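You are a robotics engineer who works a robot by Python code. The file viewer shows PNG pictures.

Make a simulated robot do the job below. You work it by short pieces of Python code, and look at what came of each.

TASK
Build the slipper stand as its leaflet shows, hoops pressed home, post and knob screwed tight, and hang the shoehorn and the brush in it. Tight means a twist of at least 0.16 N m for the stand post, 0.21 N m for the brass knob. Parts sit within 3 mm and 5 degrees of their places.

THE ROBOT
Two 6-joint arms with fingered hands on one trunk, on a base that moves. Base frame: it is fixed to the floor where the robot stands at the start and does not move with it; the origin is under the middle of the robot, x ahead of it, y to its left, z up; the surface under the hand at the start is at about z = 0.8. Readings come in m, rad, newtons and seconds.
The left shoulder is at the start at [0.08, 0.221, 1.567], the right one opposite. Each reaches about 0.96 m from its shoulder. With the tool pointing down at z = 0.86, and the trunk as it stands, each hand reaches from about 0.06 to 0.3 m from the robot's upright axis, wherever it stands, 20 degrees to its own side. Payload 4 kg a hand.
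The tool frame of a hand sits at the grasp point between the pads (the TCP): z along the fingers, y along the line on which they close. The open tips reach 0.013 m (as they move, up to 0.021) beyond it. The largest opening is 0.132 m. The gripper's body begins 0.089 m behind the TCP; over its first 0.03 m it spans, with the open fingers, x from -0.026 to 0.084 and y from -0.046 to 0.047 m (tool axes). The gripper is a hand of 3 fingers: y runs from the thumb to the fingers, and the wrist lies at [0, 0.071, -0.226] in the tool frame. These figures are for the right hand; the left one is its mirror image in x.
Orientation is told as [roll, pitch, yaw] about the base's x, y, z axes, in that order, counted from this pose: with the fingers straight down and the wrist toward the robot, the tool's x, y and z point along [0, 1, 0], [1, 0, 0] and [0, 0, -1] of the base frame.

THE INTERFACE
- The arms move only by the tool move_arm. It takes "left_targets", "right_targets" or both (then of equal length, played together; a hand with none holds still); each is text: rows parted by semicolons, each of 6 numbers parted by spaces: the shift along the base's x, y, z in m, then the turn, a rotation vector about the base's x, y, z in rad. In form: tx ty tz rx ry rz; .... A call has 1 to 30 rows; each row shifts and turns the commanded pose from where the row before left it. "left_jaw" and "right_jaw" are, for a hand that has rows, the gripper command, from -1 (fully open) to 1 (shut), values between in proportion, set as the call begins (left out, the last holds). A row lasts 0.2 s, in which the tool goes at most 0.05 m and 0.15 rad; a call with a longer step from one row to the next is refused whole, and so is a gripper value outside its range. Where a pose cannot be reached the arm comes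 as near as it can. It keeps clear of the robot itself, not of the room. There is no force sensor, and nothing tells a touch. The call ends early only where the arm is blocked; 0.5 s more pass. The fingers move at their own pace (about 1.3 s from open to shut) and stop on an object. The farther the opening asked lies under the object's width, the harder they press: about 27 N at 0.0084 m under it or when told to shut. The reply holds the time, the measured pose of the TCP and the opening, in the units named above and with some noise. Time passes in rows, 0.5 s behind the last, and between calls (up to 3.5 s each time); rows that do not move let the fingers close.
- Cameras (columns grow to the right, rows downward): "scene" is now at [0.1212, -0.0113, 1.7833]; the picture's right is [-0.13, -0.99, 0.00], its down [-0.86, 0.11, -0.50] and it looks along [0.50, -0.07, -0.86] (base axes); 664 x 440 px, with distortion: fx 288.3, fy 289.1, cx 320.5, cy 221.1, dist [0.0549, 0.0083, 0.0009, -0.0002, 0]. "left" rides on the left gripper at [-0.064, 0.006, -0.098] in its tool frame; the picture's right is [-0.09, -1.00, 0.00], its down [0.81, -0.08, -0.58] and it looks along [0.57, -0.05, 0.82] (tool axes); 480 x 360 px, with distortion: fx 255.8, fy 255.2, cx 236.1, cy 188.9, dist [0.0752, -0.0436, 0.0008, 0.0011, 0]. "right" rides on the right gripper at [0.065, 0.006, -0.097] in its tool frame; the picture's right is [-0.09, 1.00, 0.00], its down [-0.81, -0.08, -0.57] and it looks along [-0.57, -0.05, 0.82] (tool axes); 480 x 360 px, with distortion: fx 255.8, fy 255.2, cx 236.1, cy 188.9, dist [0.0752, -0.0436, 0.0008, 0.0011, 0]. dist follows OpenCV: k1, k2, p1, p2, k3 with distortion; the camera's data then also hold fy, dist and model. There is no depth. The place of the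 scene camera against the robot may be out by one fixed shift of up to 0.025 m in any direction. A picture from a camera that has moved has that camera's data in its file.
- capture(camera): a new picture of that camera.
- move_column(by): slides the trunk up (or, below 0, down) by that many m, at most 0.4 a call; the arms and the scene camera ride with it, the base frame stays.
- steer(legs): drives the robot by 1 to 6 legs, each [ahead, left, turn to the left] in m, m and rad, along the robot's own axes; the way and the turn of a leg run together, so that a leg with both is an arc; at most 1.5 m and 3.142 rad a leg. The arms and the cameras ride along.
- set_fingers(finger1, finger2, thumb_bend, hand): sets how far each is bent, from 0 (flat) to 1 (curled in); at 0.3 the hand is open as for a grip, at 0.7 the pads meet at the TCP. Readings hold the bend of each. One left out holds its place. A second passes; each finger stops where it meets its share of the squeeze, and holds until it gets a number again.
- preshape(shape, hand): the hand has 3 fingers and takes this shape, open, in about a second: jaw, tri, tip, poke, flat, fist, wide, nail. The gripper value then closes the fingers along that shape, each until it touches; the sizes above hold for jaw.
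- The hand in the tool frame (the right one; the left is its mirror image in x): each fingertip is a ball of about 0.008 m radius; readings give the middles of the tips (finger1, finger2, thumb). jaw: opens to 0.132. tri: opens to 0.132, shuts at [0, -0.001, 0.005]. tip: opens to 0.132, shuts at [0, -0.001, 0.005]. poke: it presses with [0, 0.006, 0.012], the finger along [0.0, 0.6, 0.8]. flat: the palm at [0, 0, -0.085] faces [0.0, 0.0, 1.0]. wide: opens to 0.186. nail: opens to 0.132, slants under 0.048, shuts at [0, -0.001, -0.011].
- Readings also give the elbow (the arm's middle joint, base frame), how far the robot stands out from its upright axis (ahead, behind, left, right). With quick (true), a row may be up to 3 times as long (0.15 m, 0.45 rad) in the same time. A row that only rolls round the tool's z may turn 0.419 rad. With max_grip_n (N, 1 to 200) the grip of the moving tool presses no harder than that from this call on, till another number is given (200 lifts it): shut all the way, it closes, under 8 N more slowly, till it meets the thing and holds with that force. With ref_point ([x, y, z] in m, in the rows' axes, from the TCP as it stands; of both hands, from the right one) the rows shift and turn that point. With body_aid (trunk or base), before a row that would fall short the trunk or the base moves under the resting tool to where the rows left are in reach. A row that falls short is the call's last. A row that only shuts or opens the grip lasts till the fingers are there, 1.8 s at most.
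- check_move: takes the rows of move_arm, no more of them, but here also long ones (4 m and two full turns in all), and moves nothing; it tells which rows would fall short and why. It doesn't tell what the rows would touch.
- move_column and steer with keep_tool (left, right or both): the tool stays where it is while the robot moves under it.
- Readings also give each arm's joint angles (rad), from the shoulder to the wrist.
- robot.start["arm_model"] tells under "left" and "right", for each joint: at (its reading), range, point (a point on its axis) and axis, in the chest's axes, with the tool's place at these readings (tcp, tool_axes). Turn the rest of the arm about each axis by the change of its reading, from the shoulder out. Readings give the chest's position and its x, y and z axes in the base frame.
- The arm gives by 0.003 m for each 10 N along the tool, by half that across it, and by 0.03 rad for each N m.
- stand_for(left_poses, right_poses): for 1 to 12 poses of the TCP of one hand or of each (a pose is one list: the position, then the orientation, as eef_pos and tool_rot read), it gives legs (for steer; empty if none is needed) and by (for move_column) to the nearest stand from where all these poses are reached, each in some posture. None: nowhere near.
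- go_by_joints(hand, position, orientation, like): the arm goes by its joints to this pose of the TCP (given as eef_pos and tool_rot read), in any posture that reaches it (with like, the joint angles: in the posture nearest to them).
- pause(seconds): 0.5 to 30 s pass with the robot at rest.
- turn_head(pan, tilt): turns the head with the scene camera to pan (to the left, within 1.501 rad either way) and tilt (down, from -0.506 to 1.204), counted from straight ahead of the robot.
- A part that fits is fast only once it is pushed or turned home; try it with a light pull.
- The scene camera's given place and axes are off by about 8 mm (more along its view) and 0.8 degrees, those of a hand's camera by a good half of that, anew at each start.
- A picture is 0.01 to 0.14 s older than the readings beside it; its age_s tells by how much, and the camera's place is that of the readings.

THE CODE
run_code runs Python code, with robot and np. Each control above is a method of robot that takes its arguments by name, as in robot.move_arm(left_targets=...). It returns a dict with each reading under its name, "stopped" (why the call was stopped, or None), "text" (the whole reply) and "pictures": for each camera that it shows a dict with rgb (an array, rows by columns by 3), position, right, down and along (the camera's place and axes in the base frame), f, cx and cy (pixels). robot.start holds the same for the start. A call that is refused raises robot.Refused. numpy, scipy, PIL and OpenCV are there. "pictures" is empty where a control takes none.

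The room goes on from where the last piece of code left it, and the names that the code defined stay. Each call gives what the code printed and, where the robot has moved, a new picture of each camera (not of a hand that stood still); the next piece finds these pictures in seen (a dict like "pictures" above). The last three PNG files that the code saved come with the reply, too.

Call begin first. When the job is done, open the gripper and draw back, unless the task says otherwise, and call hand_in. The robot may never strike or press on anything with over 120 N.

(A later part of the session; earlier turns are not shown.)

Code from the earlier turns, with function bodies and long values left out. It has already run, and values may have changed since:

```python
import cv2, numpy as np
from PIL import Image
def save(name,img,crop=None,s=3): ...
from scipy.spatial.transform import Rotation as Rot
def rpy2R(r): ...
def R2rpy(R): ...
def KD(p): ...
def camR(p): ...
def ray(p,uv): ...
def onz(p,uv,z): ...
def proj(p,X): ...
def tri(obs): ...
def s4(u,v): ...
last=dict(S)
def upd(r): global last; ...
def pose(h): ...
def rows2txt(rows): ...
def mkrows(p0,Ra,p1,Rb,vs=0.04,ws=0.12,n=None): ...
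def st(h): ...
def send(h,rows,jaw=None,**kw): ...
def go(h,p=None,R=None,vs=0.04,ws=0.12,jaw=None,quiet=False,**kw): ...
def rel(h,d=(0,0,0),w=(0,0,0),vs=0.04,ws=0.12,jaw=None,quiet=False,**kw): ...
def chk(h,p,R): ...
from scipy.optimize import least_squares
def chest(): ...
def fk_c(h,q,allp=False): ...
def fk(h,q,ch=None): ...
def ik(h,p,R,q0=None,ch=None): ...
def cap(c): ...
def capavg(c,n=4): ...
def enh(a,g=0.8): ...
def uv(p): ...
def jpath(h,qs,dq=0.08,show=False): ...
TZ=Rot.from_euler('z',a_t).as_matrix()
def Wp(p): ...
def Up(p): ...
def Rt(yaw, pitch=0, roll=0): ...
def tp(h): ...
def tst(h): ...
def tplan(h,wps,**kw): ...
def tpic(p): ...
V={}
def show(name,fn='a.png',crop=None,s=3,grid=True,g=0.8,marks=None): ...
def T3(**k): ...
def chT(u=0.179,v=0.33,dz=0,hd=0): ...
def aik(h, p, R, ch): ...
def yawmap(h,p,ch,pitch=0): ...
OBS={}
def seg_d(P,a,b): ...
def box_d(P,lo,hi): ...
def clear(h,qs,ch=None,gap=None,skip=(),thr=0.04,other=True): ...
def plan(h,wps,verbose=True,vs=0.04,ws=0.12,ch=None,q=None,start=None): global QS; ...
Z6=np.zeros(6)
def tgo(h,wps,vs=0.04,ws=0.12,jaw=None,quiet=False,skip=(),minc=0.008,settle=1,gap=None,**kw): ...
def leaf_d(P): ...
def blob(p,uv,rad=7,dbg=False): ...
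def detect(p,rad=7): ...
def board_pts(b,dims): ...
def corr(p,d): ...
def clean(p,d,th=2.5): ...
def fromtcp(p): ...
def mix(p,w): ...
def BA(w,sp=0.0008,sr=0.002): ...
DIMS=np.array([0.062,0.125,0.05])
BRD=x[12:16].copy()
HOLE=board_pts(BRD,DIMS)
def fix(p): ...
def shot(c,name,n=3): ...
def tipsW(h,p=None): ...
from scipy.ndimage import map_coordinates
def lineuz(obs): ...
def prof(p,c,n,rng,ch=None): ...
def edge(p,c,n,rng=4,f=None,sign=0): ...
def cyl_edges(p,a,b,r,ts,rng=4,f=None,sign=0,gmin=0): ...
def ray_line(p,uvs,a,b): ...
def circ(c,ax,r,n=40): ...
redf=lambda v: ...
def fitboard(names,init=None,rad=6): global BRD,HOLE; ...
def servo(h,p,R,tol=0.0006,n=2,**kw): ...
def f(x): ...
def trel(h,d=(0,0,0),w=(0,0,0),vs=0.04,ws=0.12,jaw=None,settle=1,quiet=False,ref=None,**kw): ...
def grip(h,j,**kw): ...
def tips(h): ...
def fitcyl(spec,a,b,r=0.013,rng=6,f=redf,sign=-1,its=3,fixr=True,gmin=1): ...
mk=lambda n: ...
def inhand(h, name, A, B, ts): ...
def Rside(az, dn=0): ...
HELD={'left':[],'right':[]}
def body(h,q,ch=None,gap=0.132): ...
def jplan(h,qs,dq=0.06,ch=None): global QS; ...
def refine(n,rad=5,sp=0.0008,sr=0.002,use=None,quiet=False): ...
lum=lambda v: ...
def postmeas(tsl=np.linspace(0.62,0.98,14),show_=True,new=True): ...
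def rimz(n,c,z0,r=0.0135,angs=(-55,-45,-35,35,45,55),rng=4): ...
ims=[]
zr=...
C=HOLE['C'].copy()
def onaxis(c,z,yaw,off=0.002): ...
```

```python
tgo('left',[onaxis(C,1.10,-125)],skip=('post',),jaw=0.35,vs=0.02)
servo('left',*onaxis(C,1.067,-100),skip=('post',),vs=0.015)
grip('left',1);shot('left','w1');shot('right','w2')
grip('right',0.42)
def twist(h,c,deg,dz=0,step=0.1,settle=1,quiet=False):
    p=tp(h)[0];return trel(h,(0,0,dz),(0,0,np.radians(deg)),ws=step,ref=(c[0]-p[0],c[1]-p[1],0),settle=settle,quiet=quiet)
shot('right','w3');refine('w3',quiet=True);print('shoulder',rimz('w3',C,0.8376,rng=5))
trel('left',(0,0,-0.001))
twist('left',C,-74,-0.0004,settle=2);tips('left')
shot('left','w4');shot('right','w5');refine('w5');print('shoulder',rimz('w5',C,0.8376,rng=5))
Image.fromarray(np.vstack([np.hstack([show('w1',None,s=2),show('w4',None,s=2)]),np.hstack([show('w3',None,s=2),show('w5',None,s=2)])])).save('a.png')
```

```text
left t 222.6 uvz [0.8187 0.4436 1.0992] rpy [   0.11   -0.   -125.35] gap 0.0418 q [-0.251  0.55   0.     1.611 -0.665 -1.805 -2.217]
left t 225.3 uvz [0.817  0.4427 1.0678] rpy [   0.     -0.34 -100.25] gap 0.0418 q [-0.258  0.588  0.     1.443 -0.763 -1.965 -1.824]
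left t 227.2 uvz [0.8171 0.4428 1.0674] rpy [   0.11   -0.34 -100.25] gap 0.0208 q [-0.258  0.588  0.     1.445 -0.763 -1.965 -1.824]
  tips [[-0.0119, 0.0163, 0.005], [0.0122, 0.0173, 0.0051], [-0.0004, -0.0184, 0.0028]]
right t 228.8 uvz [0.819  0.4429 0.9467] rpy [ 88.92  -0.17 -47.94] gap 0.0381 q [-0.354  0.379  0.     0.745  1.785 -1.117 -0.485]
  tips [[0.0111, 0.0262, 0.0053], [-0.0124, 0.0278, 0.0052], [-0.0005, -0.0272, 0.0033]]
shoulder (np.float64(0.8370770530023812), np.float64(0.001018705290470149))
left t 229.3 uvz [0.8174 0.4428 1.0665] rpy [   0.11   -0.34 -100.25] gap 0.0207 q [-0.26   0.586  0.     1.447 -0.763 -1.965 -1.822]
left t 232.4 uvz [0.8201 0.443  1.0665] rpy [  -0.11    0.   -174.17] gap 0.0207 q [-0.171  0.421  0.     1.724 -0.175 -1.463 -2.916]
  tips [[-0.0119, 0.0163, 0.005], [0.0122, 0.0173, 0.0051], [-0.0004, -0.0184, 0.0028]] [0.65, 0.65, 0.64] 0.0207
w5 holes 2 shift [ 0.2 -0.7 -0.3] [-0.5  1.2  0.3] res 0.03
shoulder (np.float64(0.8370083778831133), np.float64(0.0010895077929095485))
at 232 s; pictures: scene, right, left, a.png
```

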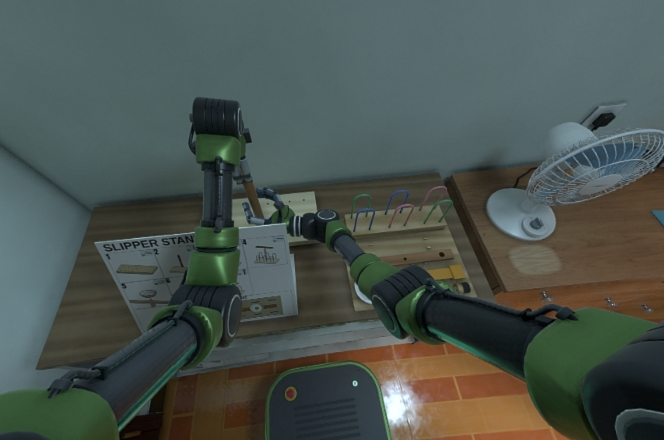

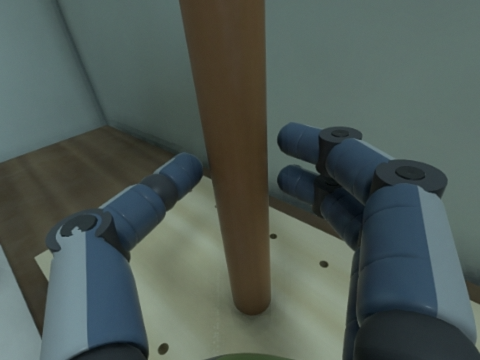

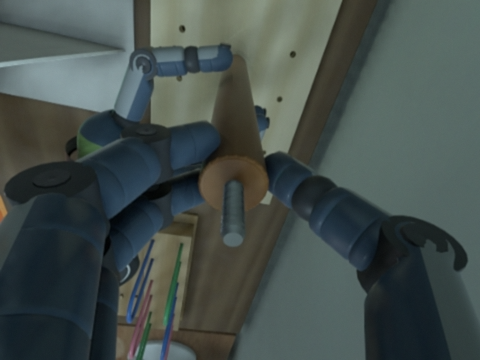

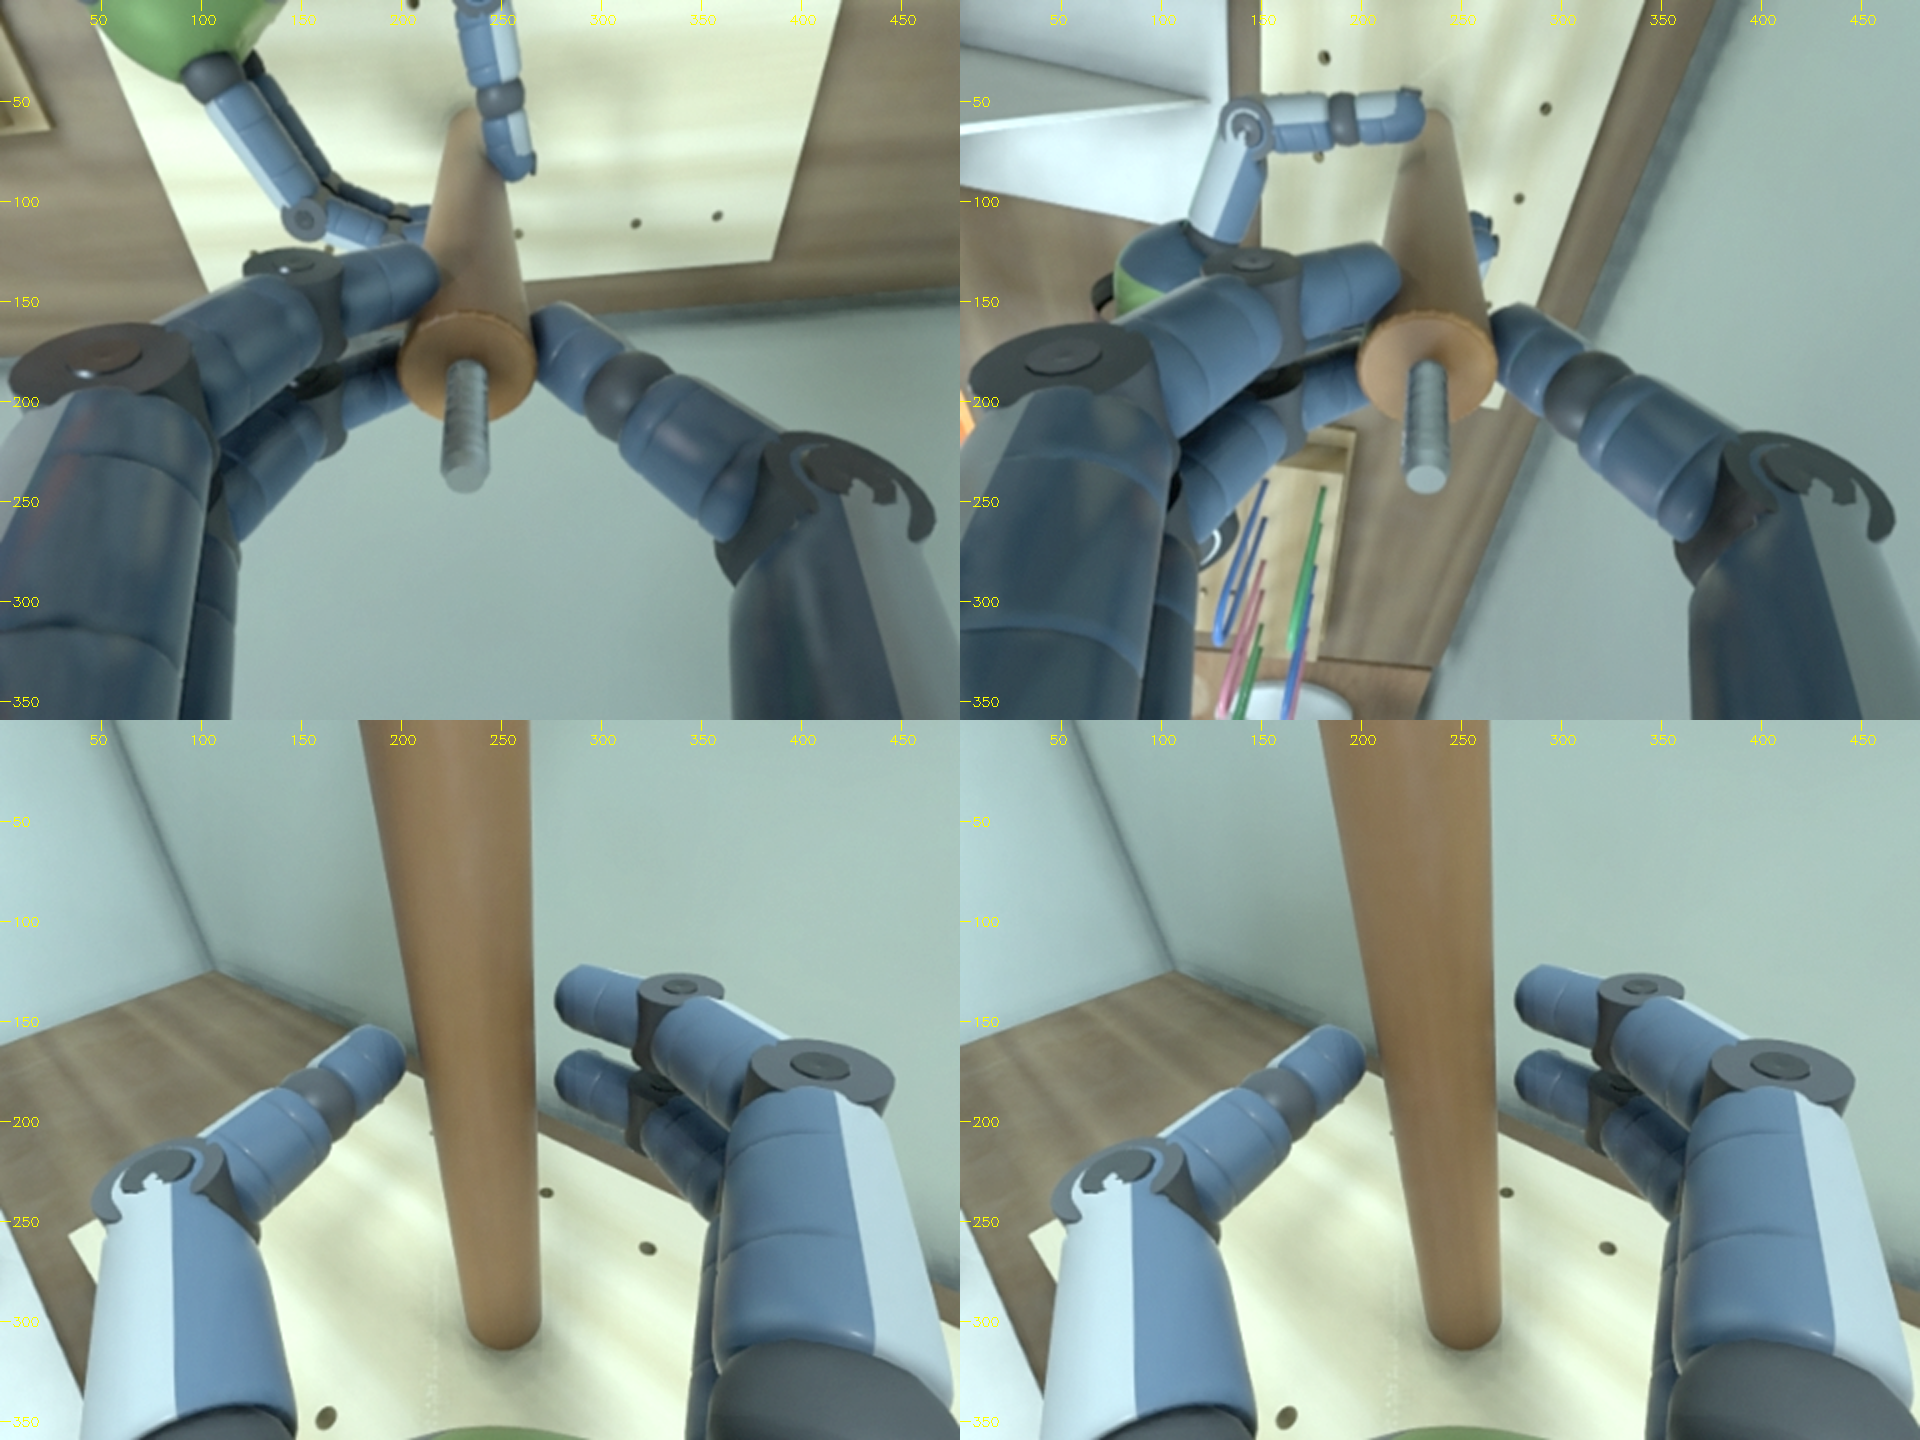

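```python
REFP=V['w5']
def rshot(n):
    s=shot('right',n,4)
    for k in('position','right','down','along'): s[k]=REFP[k]
    return s
def status(n='w6'):
    s=rshot(n);z=rimz(n,C,ZS[0],angs=(-40,-30,-20,-10,0,10,20,30,40),rng=5);ZS[0]=z[0]
    hs=[blob(s,x,5) for x in((272.5,236),(324,264),(163,349))]
    print('   shoulder mm %.2f'%((z[0]-BRD[2])*1000),'holes',[None if h is None else h.round(1).tolist() for h in hs])
ZS=[0.837];status()
def stroke(h,c,z,y0,deg,dz=-0.0014,jo=0.4,off=0.002):
    send(h,[Z6],jaw=jo)
    y=np.degrees(R2rpy(tp(h)[1])[2]);y=y0+((y-y0+180)%360-180)
    tgo(h,[onaxis(c,z,yy,off) for yy in np.linspace(y,y0,4)[1:]],skip=('post',),quiet=True,ws=0.14)
    tgo(h,[onaxis(c,z,y0,off)],skip=('post',),quiet=True)
    send(h,[Z6],jaw=1);p0,Ra=tp(h)
    trel(h,(0,0,dz*0.5),settle=0,quiet=True)
    twist(h,c,deg,dz*0.5,step=0.12,settle=2,quiet=True);p1,Rb=tp(h)
    w=np.degrees(Rot.from_matrix(Rb@Ra.T).as_rotvec())
    print('stroke: start',p0,'end',p1,'turn',w.round(2),'gap',last[h+'_finger_gap'])
send('left',[Z6],jaw=0.4);send('left',[Z6]*3);status()
for i in range(3):
    stroke('left',C,1.066,-100,-74);status()
```

```text
shoulder mm 5.59 holes [None, [323.5, 263.7], [162.8, 348.5]]
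   shoulder mm 5.83 holes [None, [323.2, 263.7], [162.5, 348.4]]
stroke: start [0.8212 0.4423 1.0665] end [0.8192 0.4389 1.0655] turn [  0.52  -0.19 -74.21] gap 0.0208
   shoulder mm 5.27 holes [None, [323.2, 263.6], [162.4, 348.4]]
stroke: start [0.8176 0.441  1.0638] end [0.8169 0.4412 1.0637] turn [ -0.14  -0.13 -73.75] gap 0.0216
   shoulder mm 5.54 holes [None, [323.2, 263.5], [162.8, 348.0]]
stroke: start [0.8178 0.4451 1.0647] end [0.8216 0.4424 1.064 ] turn [  0.05   0.04 -74.44] gap 0.0215
   shoulder mm 4.00 holes [None, [323.9, 264.1], None]
at 264 s; pictures: scene
```

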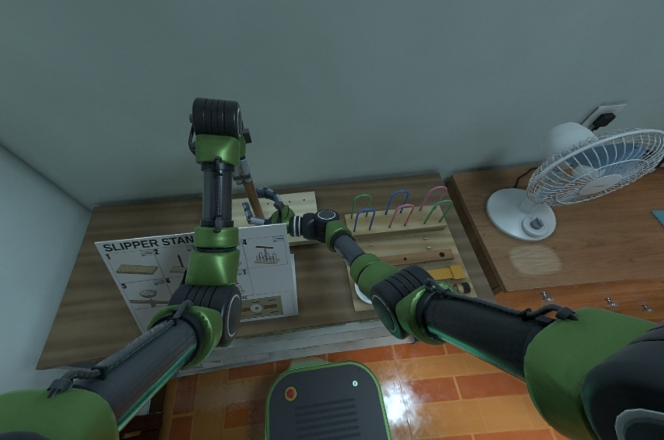

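```python
CMD={}
def sync(h,n=2):
    send(h,[Z6]*n,track=False);s=shot(h,'_s',1);t,R=s['tool'];CMD[h]=(Wp(t),TZ@R)
def send(h,rows,jaw=None,track=True,**kw):
    r=None
    for i in range(0,len(rows),30):
        rr=[np.round(x,5) for x in rows[i:i+30]]
        a={h+'_targets':rows2txt(rr)}
        if jaw is not None: a[h+'_jaw']=jaw
        r=upd(robot.move_arm(**a,**kw))
        bad=r.get('stopped') or 'out of reach' in r['text']
        if h in CMD and track:
            p,R=CMD[h]
            for x in rr: p=p+x[:3];R=Rot.from_rotvec(x[3:]).as_matrix()@R
            CMD[h]=(p,R)
        if bad:
            print([l for l in r['text'].split('\n') if 'reach' in l or 'block' in l]);CMD[h]=pose(h);break
    return r
def cp(h):
    p,R=CMD[h];return TZ.T@p,TZ.T@R
def tplan(h,wps,**kw):
    kw.setdefault('start',CMD[h]);return plan(h,[(Wp(p),TZ@R) for p,R in wps],**kw)
def lag(h):
    p,R=tp(h);c,Rc=cp(h);return np.r_[(p-c)*1000,Rot.from_matrix(R@Rc.T).as_rotvec()*1000].round(1)
def tst(h):
    p,R=tp(h);print(h,'t',last['time'],'uvz',p,'rpy',np.degrees(R2rpy(R)).round(1),'gap',last[h+'_finger_gap'],'lag',lag(h) if h in CMD else None)
def trel(h,d=(0,0,0),w=(0,0,0),vs=0.04,ws=0.12,jaw=None,settle=1,quiet=False,ref=None,**kw):
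    d=np.array(d,float);w=np.array(w,float);ref=np.zeros(3) if ref is None else np.array(ref,float)
    n=max(1,int(np.ceil(max((np.linalg.norm(d)+np.linalg.norm(np.cross(w,ref)))/vs,np.linalg.norm(w)/ws)-1e-9)))
    P_=[d*i/n+ref-Rot.from_rotvec(w*i/n).apply(ref) for i in range(n+1)]
    r=send(h,[np.r_[TZ@(P_[i+1]-P_[i]),TZ@w/n] for i in range(n)]+[Z6]*settle,jaw,**kw)
    if not quiet: tst(h)
    return r
def twist(h,c,deg,dz=0,step=0.1,settle=1,quiet=False):
    p=cp(h)[0];return trel(h,(0,0,dz),(0,0,np.radians(deg)),ws=step,ref=(c[0]-p[0],c[1]-p[1],0),settle=settle,quiet=quiet)
def absorb(h,k=0.5):
    # in free air: pull the tracked command toward what is measured
    s=shot(h,'_s',1);t,R=s['tool'];p,Rc=cp(h);w=Rot.from_matrix(R@Rc.T).as_rotvec()
    CMD[h]=(Wp(p+k*(t-p)),TZ@Rot.from_rotvec(k*w).as_matrix()@Rc);return np.r_[t-p,w]*1000
send('left',[Z6],jaw=0.35);sync('left');sync('right');status()
for y in(-150,-125,-100,-125):
    tgo('left',[onaxis(C,1.067,y)],skip=('post',),settle=2);print(absorb('left',0.3).round(1))
shot('left','w1');refine('w1');print(fitboard(['w1']))
Image.fromarray(np.hstack([show('w1',None,s=2,marks=proj(V['w1'],[[C[0],C[1],z] for z in(0.8376,1.0776,1.105)])),show('w6',None,s=2)])).save('a.png')
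```

```text
shoulder mm 5.04 holes [None, [323.2, 263.6], [162.5, 348.4]]
left t 269.1 uvz [0.8192 0.4435 1.0659] rpy [   0.1    0.1 -149.9] gap 0.0435 lag [-0.4  1.3 -1.1 -1.2 -1.9  2.3]
[ 0.   0.7 -0.7 -2.2 -2.3  1.7]
left t 270.5 uvz [0.8189 0.4436 1.0663] rpy [  -0.2   -0.3 -124.9] gap 0.0435 lag [-0.1  0.6 -0.7 -3.2  5.9  0.9]
[ 0.2 -0.1 -0.5 -2.8  3.5  0. ]
left t 271.8 uvz [0.8198 0.4429 1.0679] rpy [ -0.2   0.  -99.9] gap 0.0435 lag [ 1.6 -0.4  0.9  0.7  3.9  2.6]
[ 0.2 -0.3  0.2  0.6  3.   1.9]
left t 273.3 uvz [0.8203 0.4426 1.0681] rpy [  -0.1   -0.1 -125. ] gap 0.0435 lag [ 1.3 -0.3  1.1 -0.2  1.4 -0.1]
[ 1.4 -0.5  0.6  0.  -1.2  0.2]
w1 holes 4 shift [-1.2  0.1  0.6] [ 2.1 -0.4 -1.5] res 0.11
board [ 0.8179  0.4413  0.8316 -0.0039] delta mm [ 0.0055  0.0064  0.     -0.126 ] n [4] res 0.03
[ 0.8179  0.4413  0.8316 -0.0039]
at 273 s; pictures: scene, left, a.png
```

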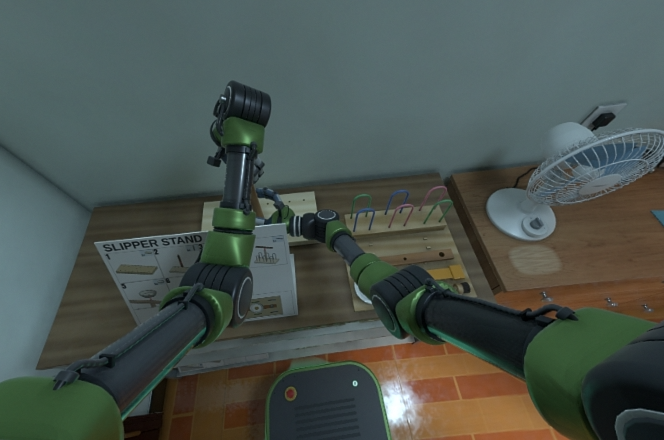

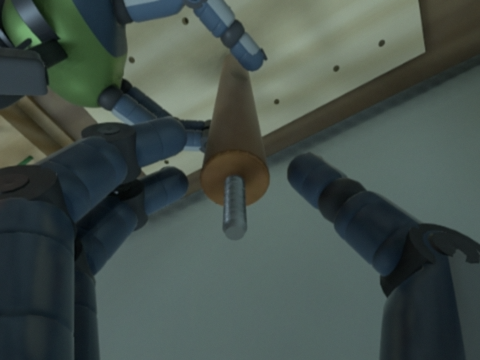

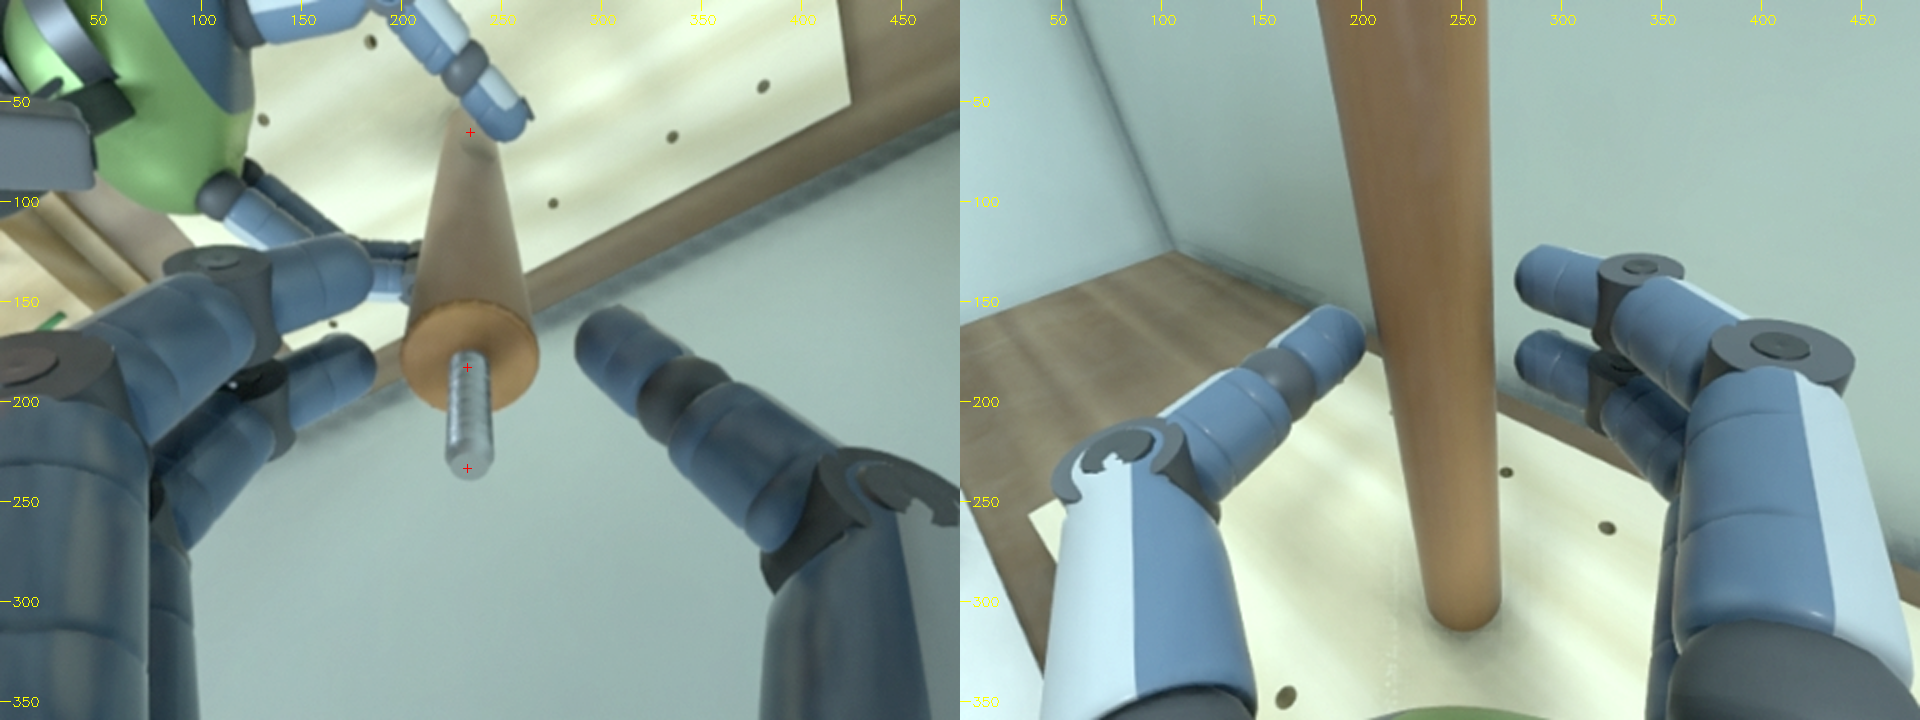

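```python
def stroke(h,c,z,y0,deg,dz=-0.001,jo=0.4,off=0.002,step=0.12):
    y=np.degrees(R2rpy(cp(h)[1])[2]);y=y0+((y-y0+180)%360-180)
    tgo(h,[onaxis(c,z,yy,off) for yy in np.linspace(y,y0,7)[1:]],skip=('post',),quiet=True,ws=0.22/2,settle=2)
    l0=lag(h)
    send(h,[Z6],jaw=1);l1=lag(h)
    twist(h,c,deg,dz,step=step,settle=2,quiet=True);l2=lag(h);g=last[h+'_finger_gap']
    send(h,[Z6],jaw=jo);send(h,[Z6]);l3=lag(h)
    print('stroke t',last['time'],'gap',g,'lag start',l0[[0,1,2,5]],'end',l2[[0,1,2,5]],'released',l3[[0,1,2,5]])
for i in range(8):
    stroke('left',C,1.065,-100,-75);status()
```

```text
stroke t 282.1 gap 0.0219 lag start [ 0.1  0.9 -0.1  2.6] end [ 0.3  0.1 -0.4  8.4] released [-0.9  0.3 -0.2  5.4]
   shoulder mm 4.75 holes [None, [323.2, 263.7], [162.5, 348.4]]
stroke t 291.9 gap 0.0199 lag start [-0.6 -0.2 -1.1  1.5] end [-1.3  0.4 -0.8  2.4] released [ 0.3  0.2 -0.   2.4]
   shoulder mm 4.51 holes [None, [323.3, 263.7], [162.5, 348.4]]
stroke t 300.5 gap 0.0192 lag start [-0.4  0.4 -1.2  4.6] end [-1.2  1.3 -1.7  7.4] released [-1.1  1.3 -1.5 -0.6]
   shoulder mm 4.17 holes [None, [323.2, 263.6], [162.4, 348.3]]
stroke t 309.1 gap 0.0214 lag start [-0.4  0.7 -0.8 -3.4] end [ 0.1  1.  -1.   6.4] released [-0.1  0.7 -0.9  6.4]
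   shoulder mm 3.90 holes [None, [323.2, 263.7], [162.5, 348.4]]
stroke t 318.1 gap 0.0199 lag start [-2.   0.9 -0.1  3.5] end [-0.4  1.7 -0.8 -3.7] released [-0.3  1.5 -0.8 -1.7]
   shoulder mm 3.66 holes [None, [323.2, 263.7], [162.5, 348.4]]
stroke t 327.9 gap 0.021 lag start [-1.7 -0.3 -0.9 -4.4] end [-0.5  1.1 -0.7 -1.6] released [-1.6  1.1  0.4  0.4]
   shoulder mm 3.39 holes [None, [323.3, 263.7], [162.6, 348.5]]
stroke t 337.0 gap 0.0213 lag start [-0.8  0.7 -1.9  2.6] end [-0.1  1.1 -1.7 -2.6] released [-0.   0.4 -1.1  1.4]
   shoulder mm 3.04 holes [None, [323.2, 263.7], [162.5, 348.4]]
stroke t 345.7 gap 0.0218 lag start [-1.   0.4 -0.9 -0.5] end [-1.5  1.6 -0.8 -1.6] released [-0.4 -0.3 -0.5 -0.6]
   shoulder mm 2.78 holes [None, [323.1, 263.7], [162.5, 348.4]]
at 346 s; pictures: scene, left
```

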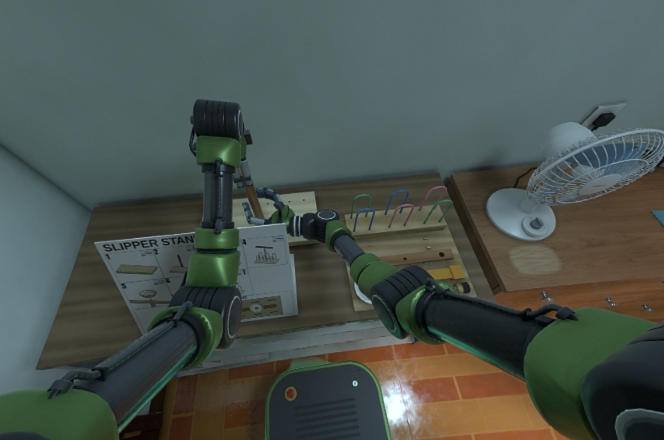

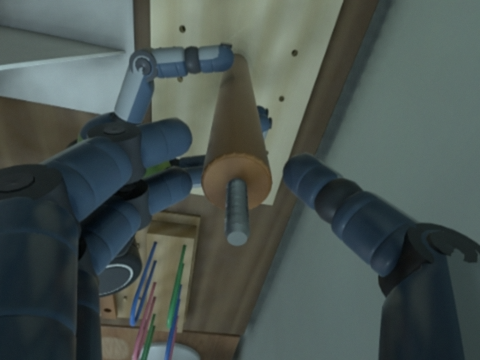

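```python
for i in range(7):
    z0=ZS[0];stroke('left',C,1.063,-100,-75);status()
    h_=blob(V['w6'],(323.2,263.7),5)
    if z0-ZS[0]<0.00012 or h_ is None or np.linalg.norm(h_-[323.2,263.7])>0.8: break
```

```text
stroke t 354.8 gap 0.0214 lag start [-1.4 -0.3 -0.2  2.6] end [-0.3  0.6 -1.4 -5.6] released [-0.5 -0.  -0.8 -4.6]
   shoulder mm 2.58 holes [None, [323.2, 263.8], [162.5, 348.4]]
stroke t 363.7 gap 0.0221 lag start [-1.1  0.1 -2.4  1.6] end [-1.1  1.1 -0.8  2.4] released [-0.9 -0.6 -1.7  0.4]
   shoulder mm 2.35 holes [None, [323.2, 263.6], [162.4, 348.4]]
stroke t 373.7 gap 0.0218 lag start [-1.9  0.2 -1.6 -4.5] end [ 0.   1.7 -1.3 -4.6] released [-2.4 -0.  -1.5 -2.6]
   shoulder mm 2.12 holes [None, [323.4, 263.7], [162.6, 348.4]]
stroke t 383.4 gap 0.0221 lag start [-2.7 -0.8 -1.1 -5.4] end [-0.6  1.2 -1.4 -0.6] released [-0.6 -0.4 -2.   1.4]
   shoulder mm 1.92 holes [None, [323.2, 263.6], [162.5, 348.4]]
stroke t 392.1 gap 0.0213 lag start [-0.8  0.4  0.5  0.6] end [ 0.3  2.8 -1.6  0.4] released [-0.5 -0.3 -2.2  0.4]
   shoulder mm 1.55 holes [None, [323.2, 263.8], [162.5, 348.5]]
stroke t 401.0 gap 0.0186 lag start [-3.1  0.7 -1.2 -4.5] end [-0.3  1.7 -0.6 -2.6] released [-1.7 -0.  -1.2 -2.6]
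   shoulder mm 1.26 holes [None, [323.2, 263.8], [162.5, 348.4]]
stroke t 410.1 gap 0.0212 lag start [-2.3 -0.1 -0.4 -3.4] end [-1.   2.  -1.7 -3.6] released [-1.4  1.4 -0.7 -3.6]
   shoulder mm 1.01 holes [None, [323.2, 263.8], [162.5, 348.4]]
at 410 s; pictures: scene
```

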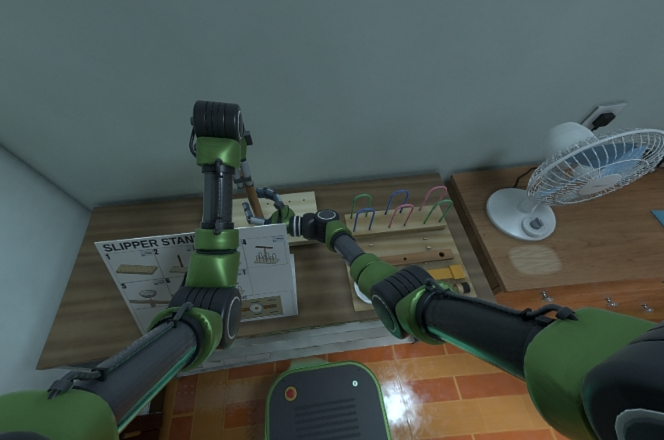

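```python
from scipy.ndimage import gaussian_filter,gaussian_filter1d
def unwrap(p,c,zs,r=0.0135,A=np.arange(-55,55.1,0.5)):
    v=p['position'][:2]-c[:2];a0=np.arctan2(v[1],v[0]);aa=a0+np.radians(A)
    X=np.array([[c[0]+r*np.cos(a),c[1]+r*np.sin(a),z] for z in zs for a in aa]);uv_=proj(p,X)
    g=np.asarray(p['rgb'],float)@[0.5,0.4,0.1]
    im=np.log(map_coordinates(g,[uv_[:,1],uv_[:,0]],order=1).reshape(len(zs),-1)+1)
    im=gaussian_filter(im,(5,2));return im-gaussian_filter1d(im,14,axis=1,mode='nearest')
zs_=np.arange(0.95,1.02,0.0005)
def shiftdeg(u0,u1,lo=-30,hi=30):
    best=[];S_=range(int(lo*2),int(hi*2)+1)
    for s_ in S_:
        a=u0[:,15:-15];b=u1[:,15:-15];n=a.shape[1]
        x=a[:,max(0,-s_):n-max(0,s_)];y=b[:,max(0,s_):n-max(0,-s_)]
        best.append((x*y).sum()/np.sqrt((x*x).sum()*(y*y).sum()))
    j=int(np.argmax(best));return list(S_)[j]/2,round(best[j],2)
def finestroke(z,n=5,deg=-15):
    h='left';y=np.degrees(R2rpy(cp(h)[1])[2]);y=-100+((y+100+180)%360-180)
    tgo(h,[onaxis(C,z,yy) for yy in np.linspace(y,-100,7)[1:]],skip=('post',),quiet=True,ws=0.11,settle=2)
    send(h,[Z6],jaw=1);U=[unwrap(rshot('w6'),C,zs_)];moved=False
    for i in range(n):
        twist(h,C,deg,-0.00015,step=0.07,settle=2,quiet=True)
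        s=rshot('w6');U.append(unwrap(s,C,zs_));hs=[blob(s,x,7) for x in((323.2,263.7),(162.5,348.4))]
        print(' step',i,'post turned',shiftdeg(U[-2],U[-1]),'holes',[None if x is None else x.round(1).tolist() for x in hs],'lag',lag(h)[5],'gap',last[h+'_finger_gap'],last[h+'_bend'])
        if hs[0] is None or np.linalg.norm(hs[0]-[323.2,263.7])>1.5: moved=True;break
    send(h,[Z6],jaw=0.4);send(h,[Z6]);status();return U,moved
U,mv=finestroke(1.062)
Image.fromarray(np.clip(128+np.vstack(U)*3000,0,255).astype(np.uint8)).save('a.png')
```

```text
step 0 post turned (0.0, np.float64(0.92)) holes [[324.0, 263.8], None] lag 4.4 gap 0.0216 [0.67, 0.65, 0.63]
 step 1 post turned (0.0, np.float64(0.84)) holes [[323.9, 263.9], None] lag 8.2 gap 0.0216 [0.67, 0.65, 0.63]
 step 2 post turned (0.0, np.float64(0.96)) holes [[323.6, 263.8], None] lag 11.0 gap 0.0216 [0.66, 0.65, 0.63]
 step 3 post turned (0.0, np.float64(0.94)) holes [[322.8, 263.5], [161.9, 348.3]] lag 6.8 gap 0.0214 [0.65, 0.66, 0.63]
 step 4 post turned (0.0, np.float64(0.98)) holes [[322.3, 263.5], [161.4, 348.2]] lag 6.4 gap 0.0214 [0.64, 0.68, 0.63]
   shoulder mm 0.69 holes [None, [323.4, 263.9], None]
at 423 s; pictures: scene, a.png
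```

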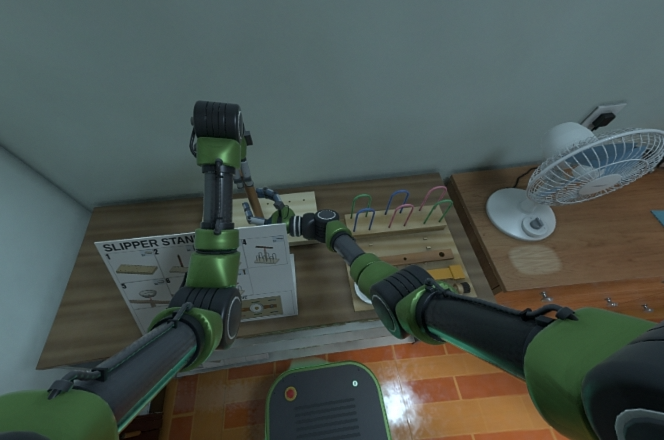

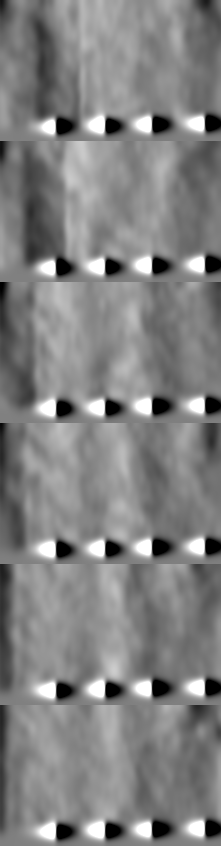

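```python
for i in range(5): print(shiftdeg(U[i][:100],U[i+1][:100]))
zs_=np.arange(0.93,1.0,0.0005)
show('w6','a.png',(150,0,330,340),3)
```

```text
(-6.0, np.float64(0.85))
(-13.5, np.float64(0.83))
(-4.0, np.float64(0.88))
(-4.5, np.float64(0.84))
(-1.5, np.float64(0.89))
at 423 s; pictures: a.png
```

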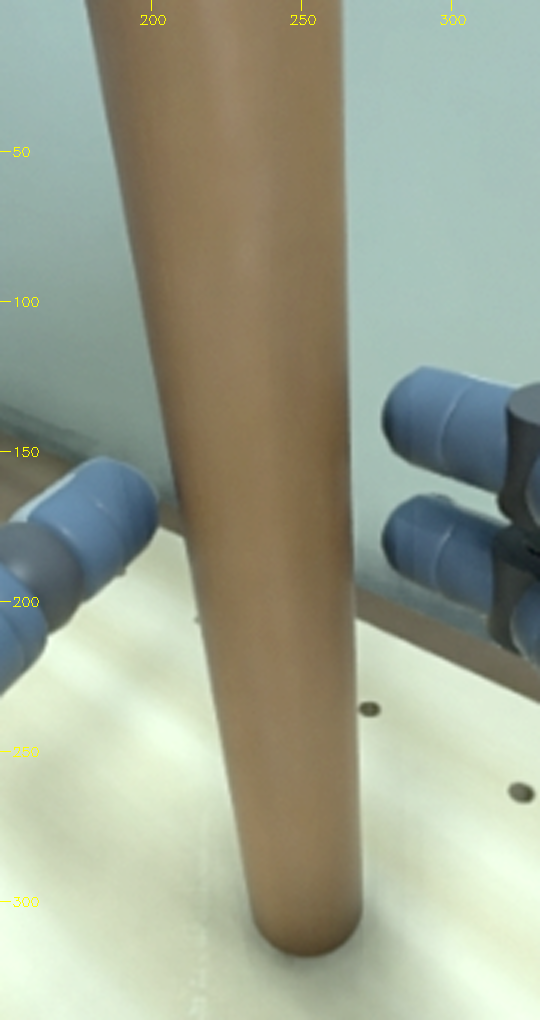

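```python
def unwrap2(p):
    v=p['position'][:2]-C[:2];a0=np.arctan2(v[1],v[0]);side=np.array([-np.sin(a0),np.cos(a0),0])
    a=np.array([C[0],C[1],0.965]);b=np.array([C[0],C[1],1.0])
    E=cyl_edges(p,a,b,0.0137,np.linspace(0,1,8),8,lum,1,3)
    s=least_squares(lambda x:(ray_line(p,E,a+x[0]*side,b+x[0]*side)-x[1])*1000,[0,0.0137],x_scale=0.001,loss='cauchy').x
    return unwrap(p,C+s[0]*side,np.arange(0.955,1.0,0.0004),r=s[1]),s
def finestroke(z,n=5,deg=-15,**kw):
    h='left';y=np.degrees(R2rpy(cp(h)[1])[2]);y=-100+((y+100+180)%360-180)
    tgo(h,[onaxis(C,z,yy) for yy in np.linspace(y,-100,7)[1:]],skip=('post',),quiet=True,ws=0.11,settle=2)
    U=[unwrap2(rshot('w6'))[0]]
    send(h,[Z6],jaw=1,**kw);U.append(unwrap2(rshot('w6'))[0]);moved=False;print(' grip',shiftdeg(U[-2],U[-1]))
    for i in range(n):
        twist(h,C,deg,-0.0001,step=0.07,settle=2,quiet=True)
        s=rshot('w6');u_,o=unwrap2(s);U.append(u_);hs=[blob(s,x,7) for x in((323.2,263.7),(162.5,348.4))]
        print(' step',i,'post turned',shiftdeg(U[-2],U[-1]),'off',(o[0]*1000).round(1),'holes',[None if x is None else x.round(1).tolist() for x in hs],'lag',lag(h)[5],'gap',last[h+'_finger_gap'],last[h+'_bend'])
        if hs[0] is None or np.linalg.norm(hs[0]-[323.2,263.7])>2.5: moved=True;break
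    shot('left','w7')
    send(h,[Z6],jaw=0.4);send(h,[Z6]);status();U.append(unwrap2(V['w6'])[0]);print(' release',shiftdeg(U[-2],U[-1]),'total',shiftdeg(U[0],U[-1],-60,20));return U,moved
U,mv=finestroke(1.062)
Image.fromarray(cv2.resize(np.clip(128+np.vstack(U)*3000,0,255).astype(np.uint8),None,fx=2,fy=1)).save('a.png');show('w7','b.png',s=2)
```

```text
grip (0.0, np.float64(0.9))
 step 0 post turned (-0.5, np.float64(0.9)) off 0.8 holes [[324.2, 264.0], None] lag 13.3 gap 0.0202 [0.67, 0.64, 0.64]
 step 1 post turned (0.5, np.float64(0.91)) off 3.0 holes [[327.3, 263.4], [166.6, 345.0]] lag 10.1 gap 0.0195 [0.71, 0.63, 0.64]
   shoulder mm 3.67 holes [None, [325.9, 262.8], [165.6, 344.1]]
 release (-0.5, np.float64(0.88)) total (0.5, np.float64(0.89))
at 432 s; pictures: scene, left, a.png, b.png
```

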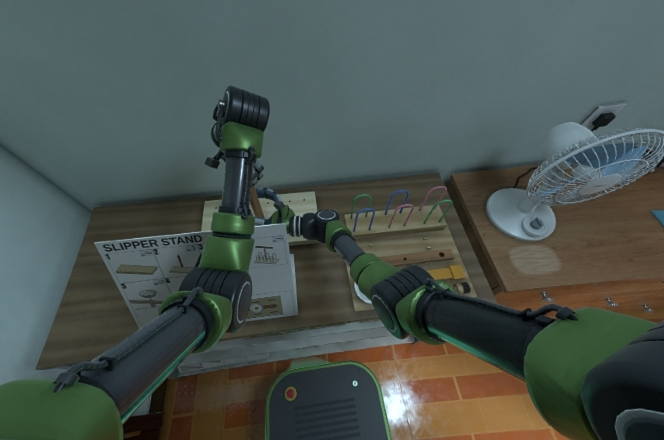

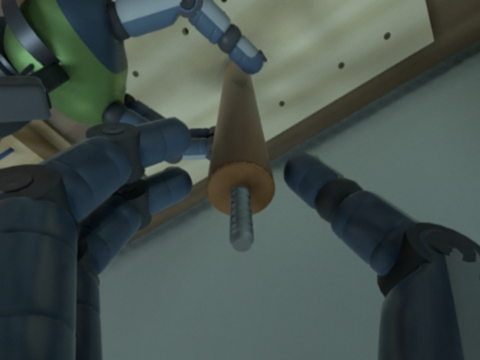

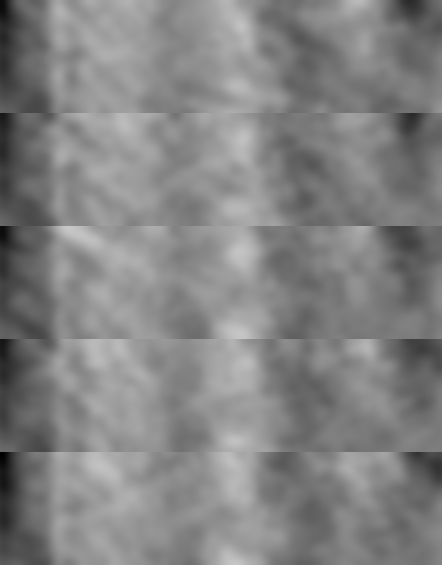

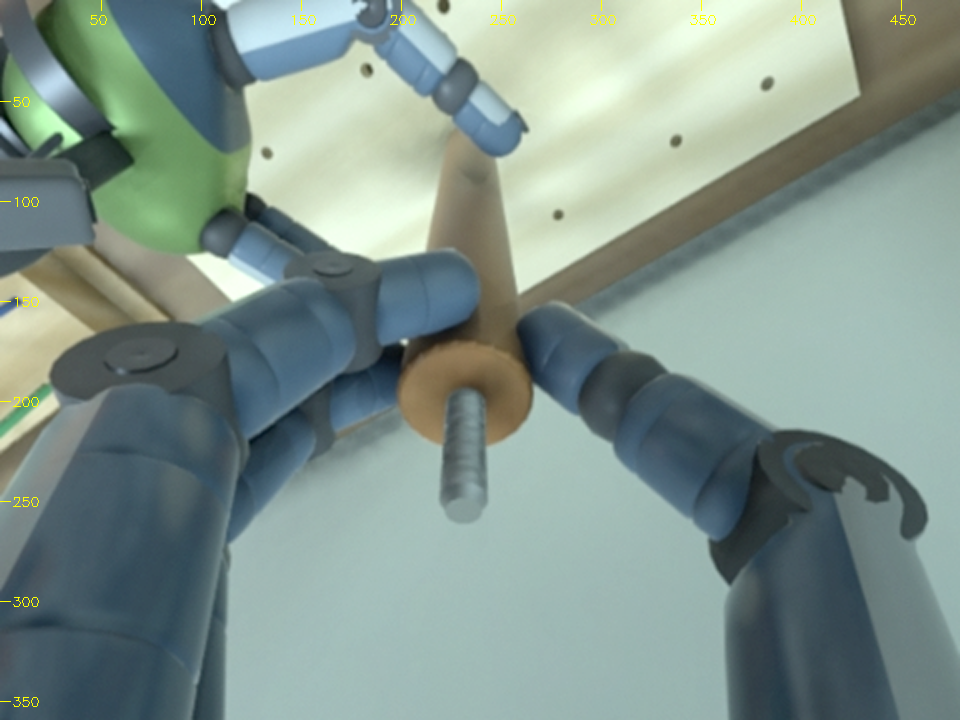

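```python
def setboard(b):
    global BRD,HOLE,C
    BRD=np.array(b);HOLE=board_pts(BRD,DIMS);C=HOLE['C'].copy()
names=[]
for y in(-150,-125,-105):
    tgo('left',[onaxis(C,1.066,y)],skip=('post',),settle=2,jaw=0.25,quiet=True);shot('left','x%d'%y);names.append('x%d'%y)
setboard(fitboard(names,rad=8))
def pnp(n,rad=6):
    p=V[n];D=detect(p,rad)
    f=lambda d:np.r_[(proj(corr(p,d),[HOLE[k] for k in D])-np.array(list(D.values()))).ravel()/0.1,d[:3]/0.003,d[3:]/0.006]
    s=least_squares(f,np.zeros(6),x_scale=0.001);return corr(p,s.x),len(D)
def imgrot(n0,n1,mask):
    # image-based small rotation about the vertical between two pictures, from background features
    g0=cv2.cvtColor(V[n0]['rgb'],cv2.COLOR_RGB2GRAY);g1=cv2.cvtColor(V[n1]['rgb'],cv2.COLOR_RGB2GRAY)
    D0=detect(V[n0],6);D1=detect(V[n1],6);ks=[k for k in D0 if k in D1]
    P0=np.array([onz(V[n0],D0[k],BRD[2]) for k in ks])[:,:2];P1=np.array([onz(V[n0],D1[k],BRD[2]) for k in ks])[:,:2]
    a=P0-P0.mean(0);b=P1-P1.mean(0);th=np.arctan2((a[:,0]*b[:,1]-a[:,1]*b[:,0]).sum(),(a*b).sum());return round(-th*1000,1),len(ks)
def torquetest(deg,grip_=True):
    h='left'
    tgo(h,[onaxis(C,1.062,-112)],skip=('post',),quiet=True,settle=2,jaw=0.4)
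    if grip_: send(h,[Z6],jaw=1)
    twist(h,C,deg,0,step=0.05,settle=4,quiet=True);shot(h,'y0',4);l0=lag(h);b0=last[h+'_bend'];r0=rshot('w6')
    send(h,[Z6],jaw=0.4);send(h,[Z6]*2);shot(h,'y1',4);r1=rshot('w8')
    print(deg,grip_,'spring-back mrad',imgrot('y0','y1',None),'lag',l0,lag(h),b0,'holes',blob(r0,(325.9,262.8),6),blob(r1,(325.9,262.8),6))
torquetest(-14,False);torquetest(-14);torquetest(-20)
```

```text
code19:17: RuntimeWarning: invalid value encountered in divide
  c=np.array([(wt*xx).sum(),(wt*yy).sum()])/wt.sum()
Traceback (most recent call last):
  File "code65", line 8, in <module>
    setboard(fitboard(names,rad=8))
             ~~~~~~~~^^^^^^^^^^^^^
  File "code29", line 6, in fitboard
    HOLE=board_pts(b,DIMS);D={n:detect(V[n],r_) for n in names}
                                ~~~~~~^^^^^^^^^
  File "code19", line 32, in detect
    c=blob(p,proj(p,X)[0],rad)
  File "code19", line 18, in blob
    x1,y1=int(round(c[0])),int(round(c[1]))
              ~~~~~^^^^^^
ValueError: cannot convert float NaN to integer
at 436 s; pictures: scene, left
```

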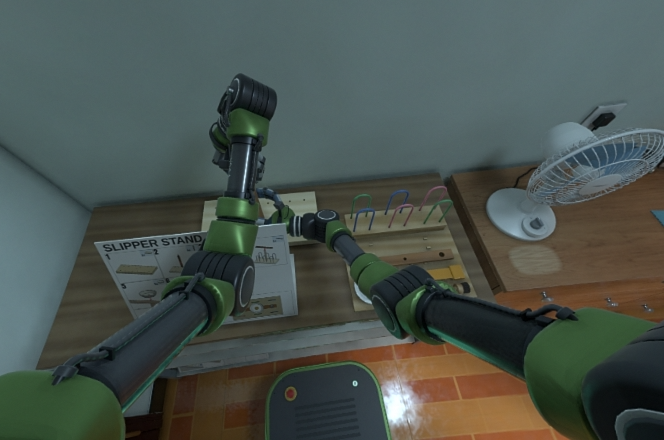

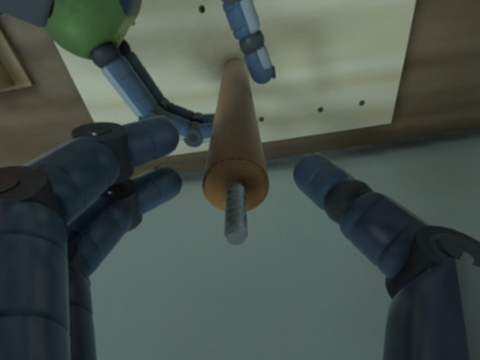

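```python
_blob0=blob
def blob(p,uv,rad=7):
    try:
        with np.errstate(all='ignore'): return _blob0(p,uv,rad)
    except ValueError: return None
def detect(p,rad=7):
    out={}
    for n,X in HOLE.items():
        if n=='C' and POSTIN: continue
        v=X-p['position']
        if v@p['along']<0.55*np.linalg.norm(v): continue
        c=blob(p,proj(p,X)[0],rad)
        if c is not None: out[n]=c
    return out
POSTIN=True
setboard(fitboard(names,rad=8))
def imgrot(n0,n1):
    D0=detect(V[n0],6);D1=detect(V[n1],6);ks=[k for k in D0 if k in D1]
    P0=np.array([onz(V[n0],D0[k],BRD[2]) for k in ks])[:,:2];P1=np.array([onz(V[n0],D1[k],BRD[2]) for k in ks])[:,:2]
    a=P0-P0.mean(0);b=P1-P1.mean(0);th=np.arctan2((a[:,0]*b[:,1]-a[:,1]*b[:,0]).sum(),(a*b).sum());return round(-th*1000,1),len(ks)
def torquetest(deg,grip_=True):
    h='left'
    tgo(h,[onaxis(C,1.062,-112)],skip=('post',),quiet=True,settle=2,jaw=0.4)
    if grip_: send(h,[Z6],jaw=1)
    twist(h,C,deg,0,step=0.05,settle=4,quiet=True);shot(h,'y0',4);l0=lag(h);b0=last[h+'_bend'];r0=rshot('w6')
    send(h,[Z6],jaw=0.4);send(h,[Z6]*2);shot(h,'y1',4);r1=rshot('w8')
    print(deg,grip_,'spring-back mrad',imgrot('y0','y1'),'lag',l0,lag(h),b0,'holes',blob(r0,(325.9,262.8),6),blob(r1,(325.9,262.8),6))
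torquetest(-14,False);torquetest(-14);torquetest(-20)
```

```text
board [ 0.8209  0.4408  0.8316 -0.0178] delta mm [  3.0506  -0.4798   0.     -14.0421] n [3, 4, 2] res 0.19
-14 False spring-back mrad (np.float64(0.4), 5) lag [-2.  -0.3 -2.   1.9  6.  -1.6] [-2.  -0.2 -2.   1.9  6.  -1.6] [0.58, 0.58, 0.58] holes [325.929  262.8846] [325.9581 262.8333]
-14 True spring-back mrad (np.float64(-11.4), 5) lag [-0.4  0.3 -2.6 -1.3  3.4  7.4] [-1.3  0.4 -0.7 -0.2  1.4 -5.6] [0.65, 0.65, 0.63] holes [326.1608 262.8909] [325.9651 262.8323]
-20 True spring-back mrad (np.float64(-5.9), 5) lag [ 0.3 -1.6 -1.3 -0.3  5.6  3.1] [-1.1 -1.1 -0.3 -1.   4.9 -0.9] [0.64, 0.67, 0.63] holes [325.8163 262.8476] [325.9807 262.8619]
at 454 s; pictures: scene, left
```

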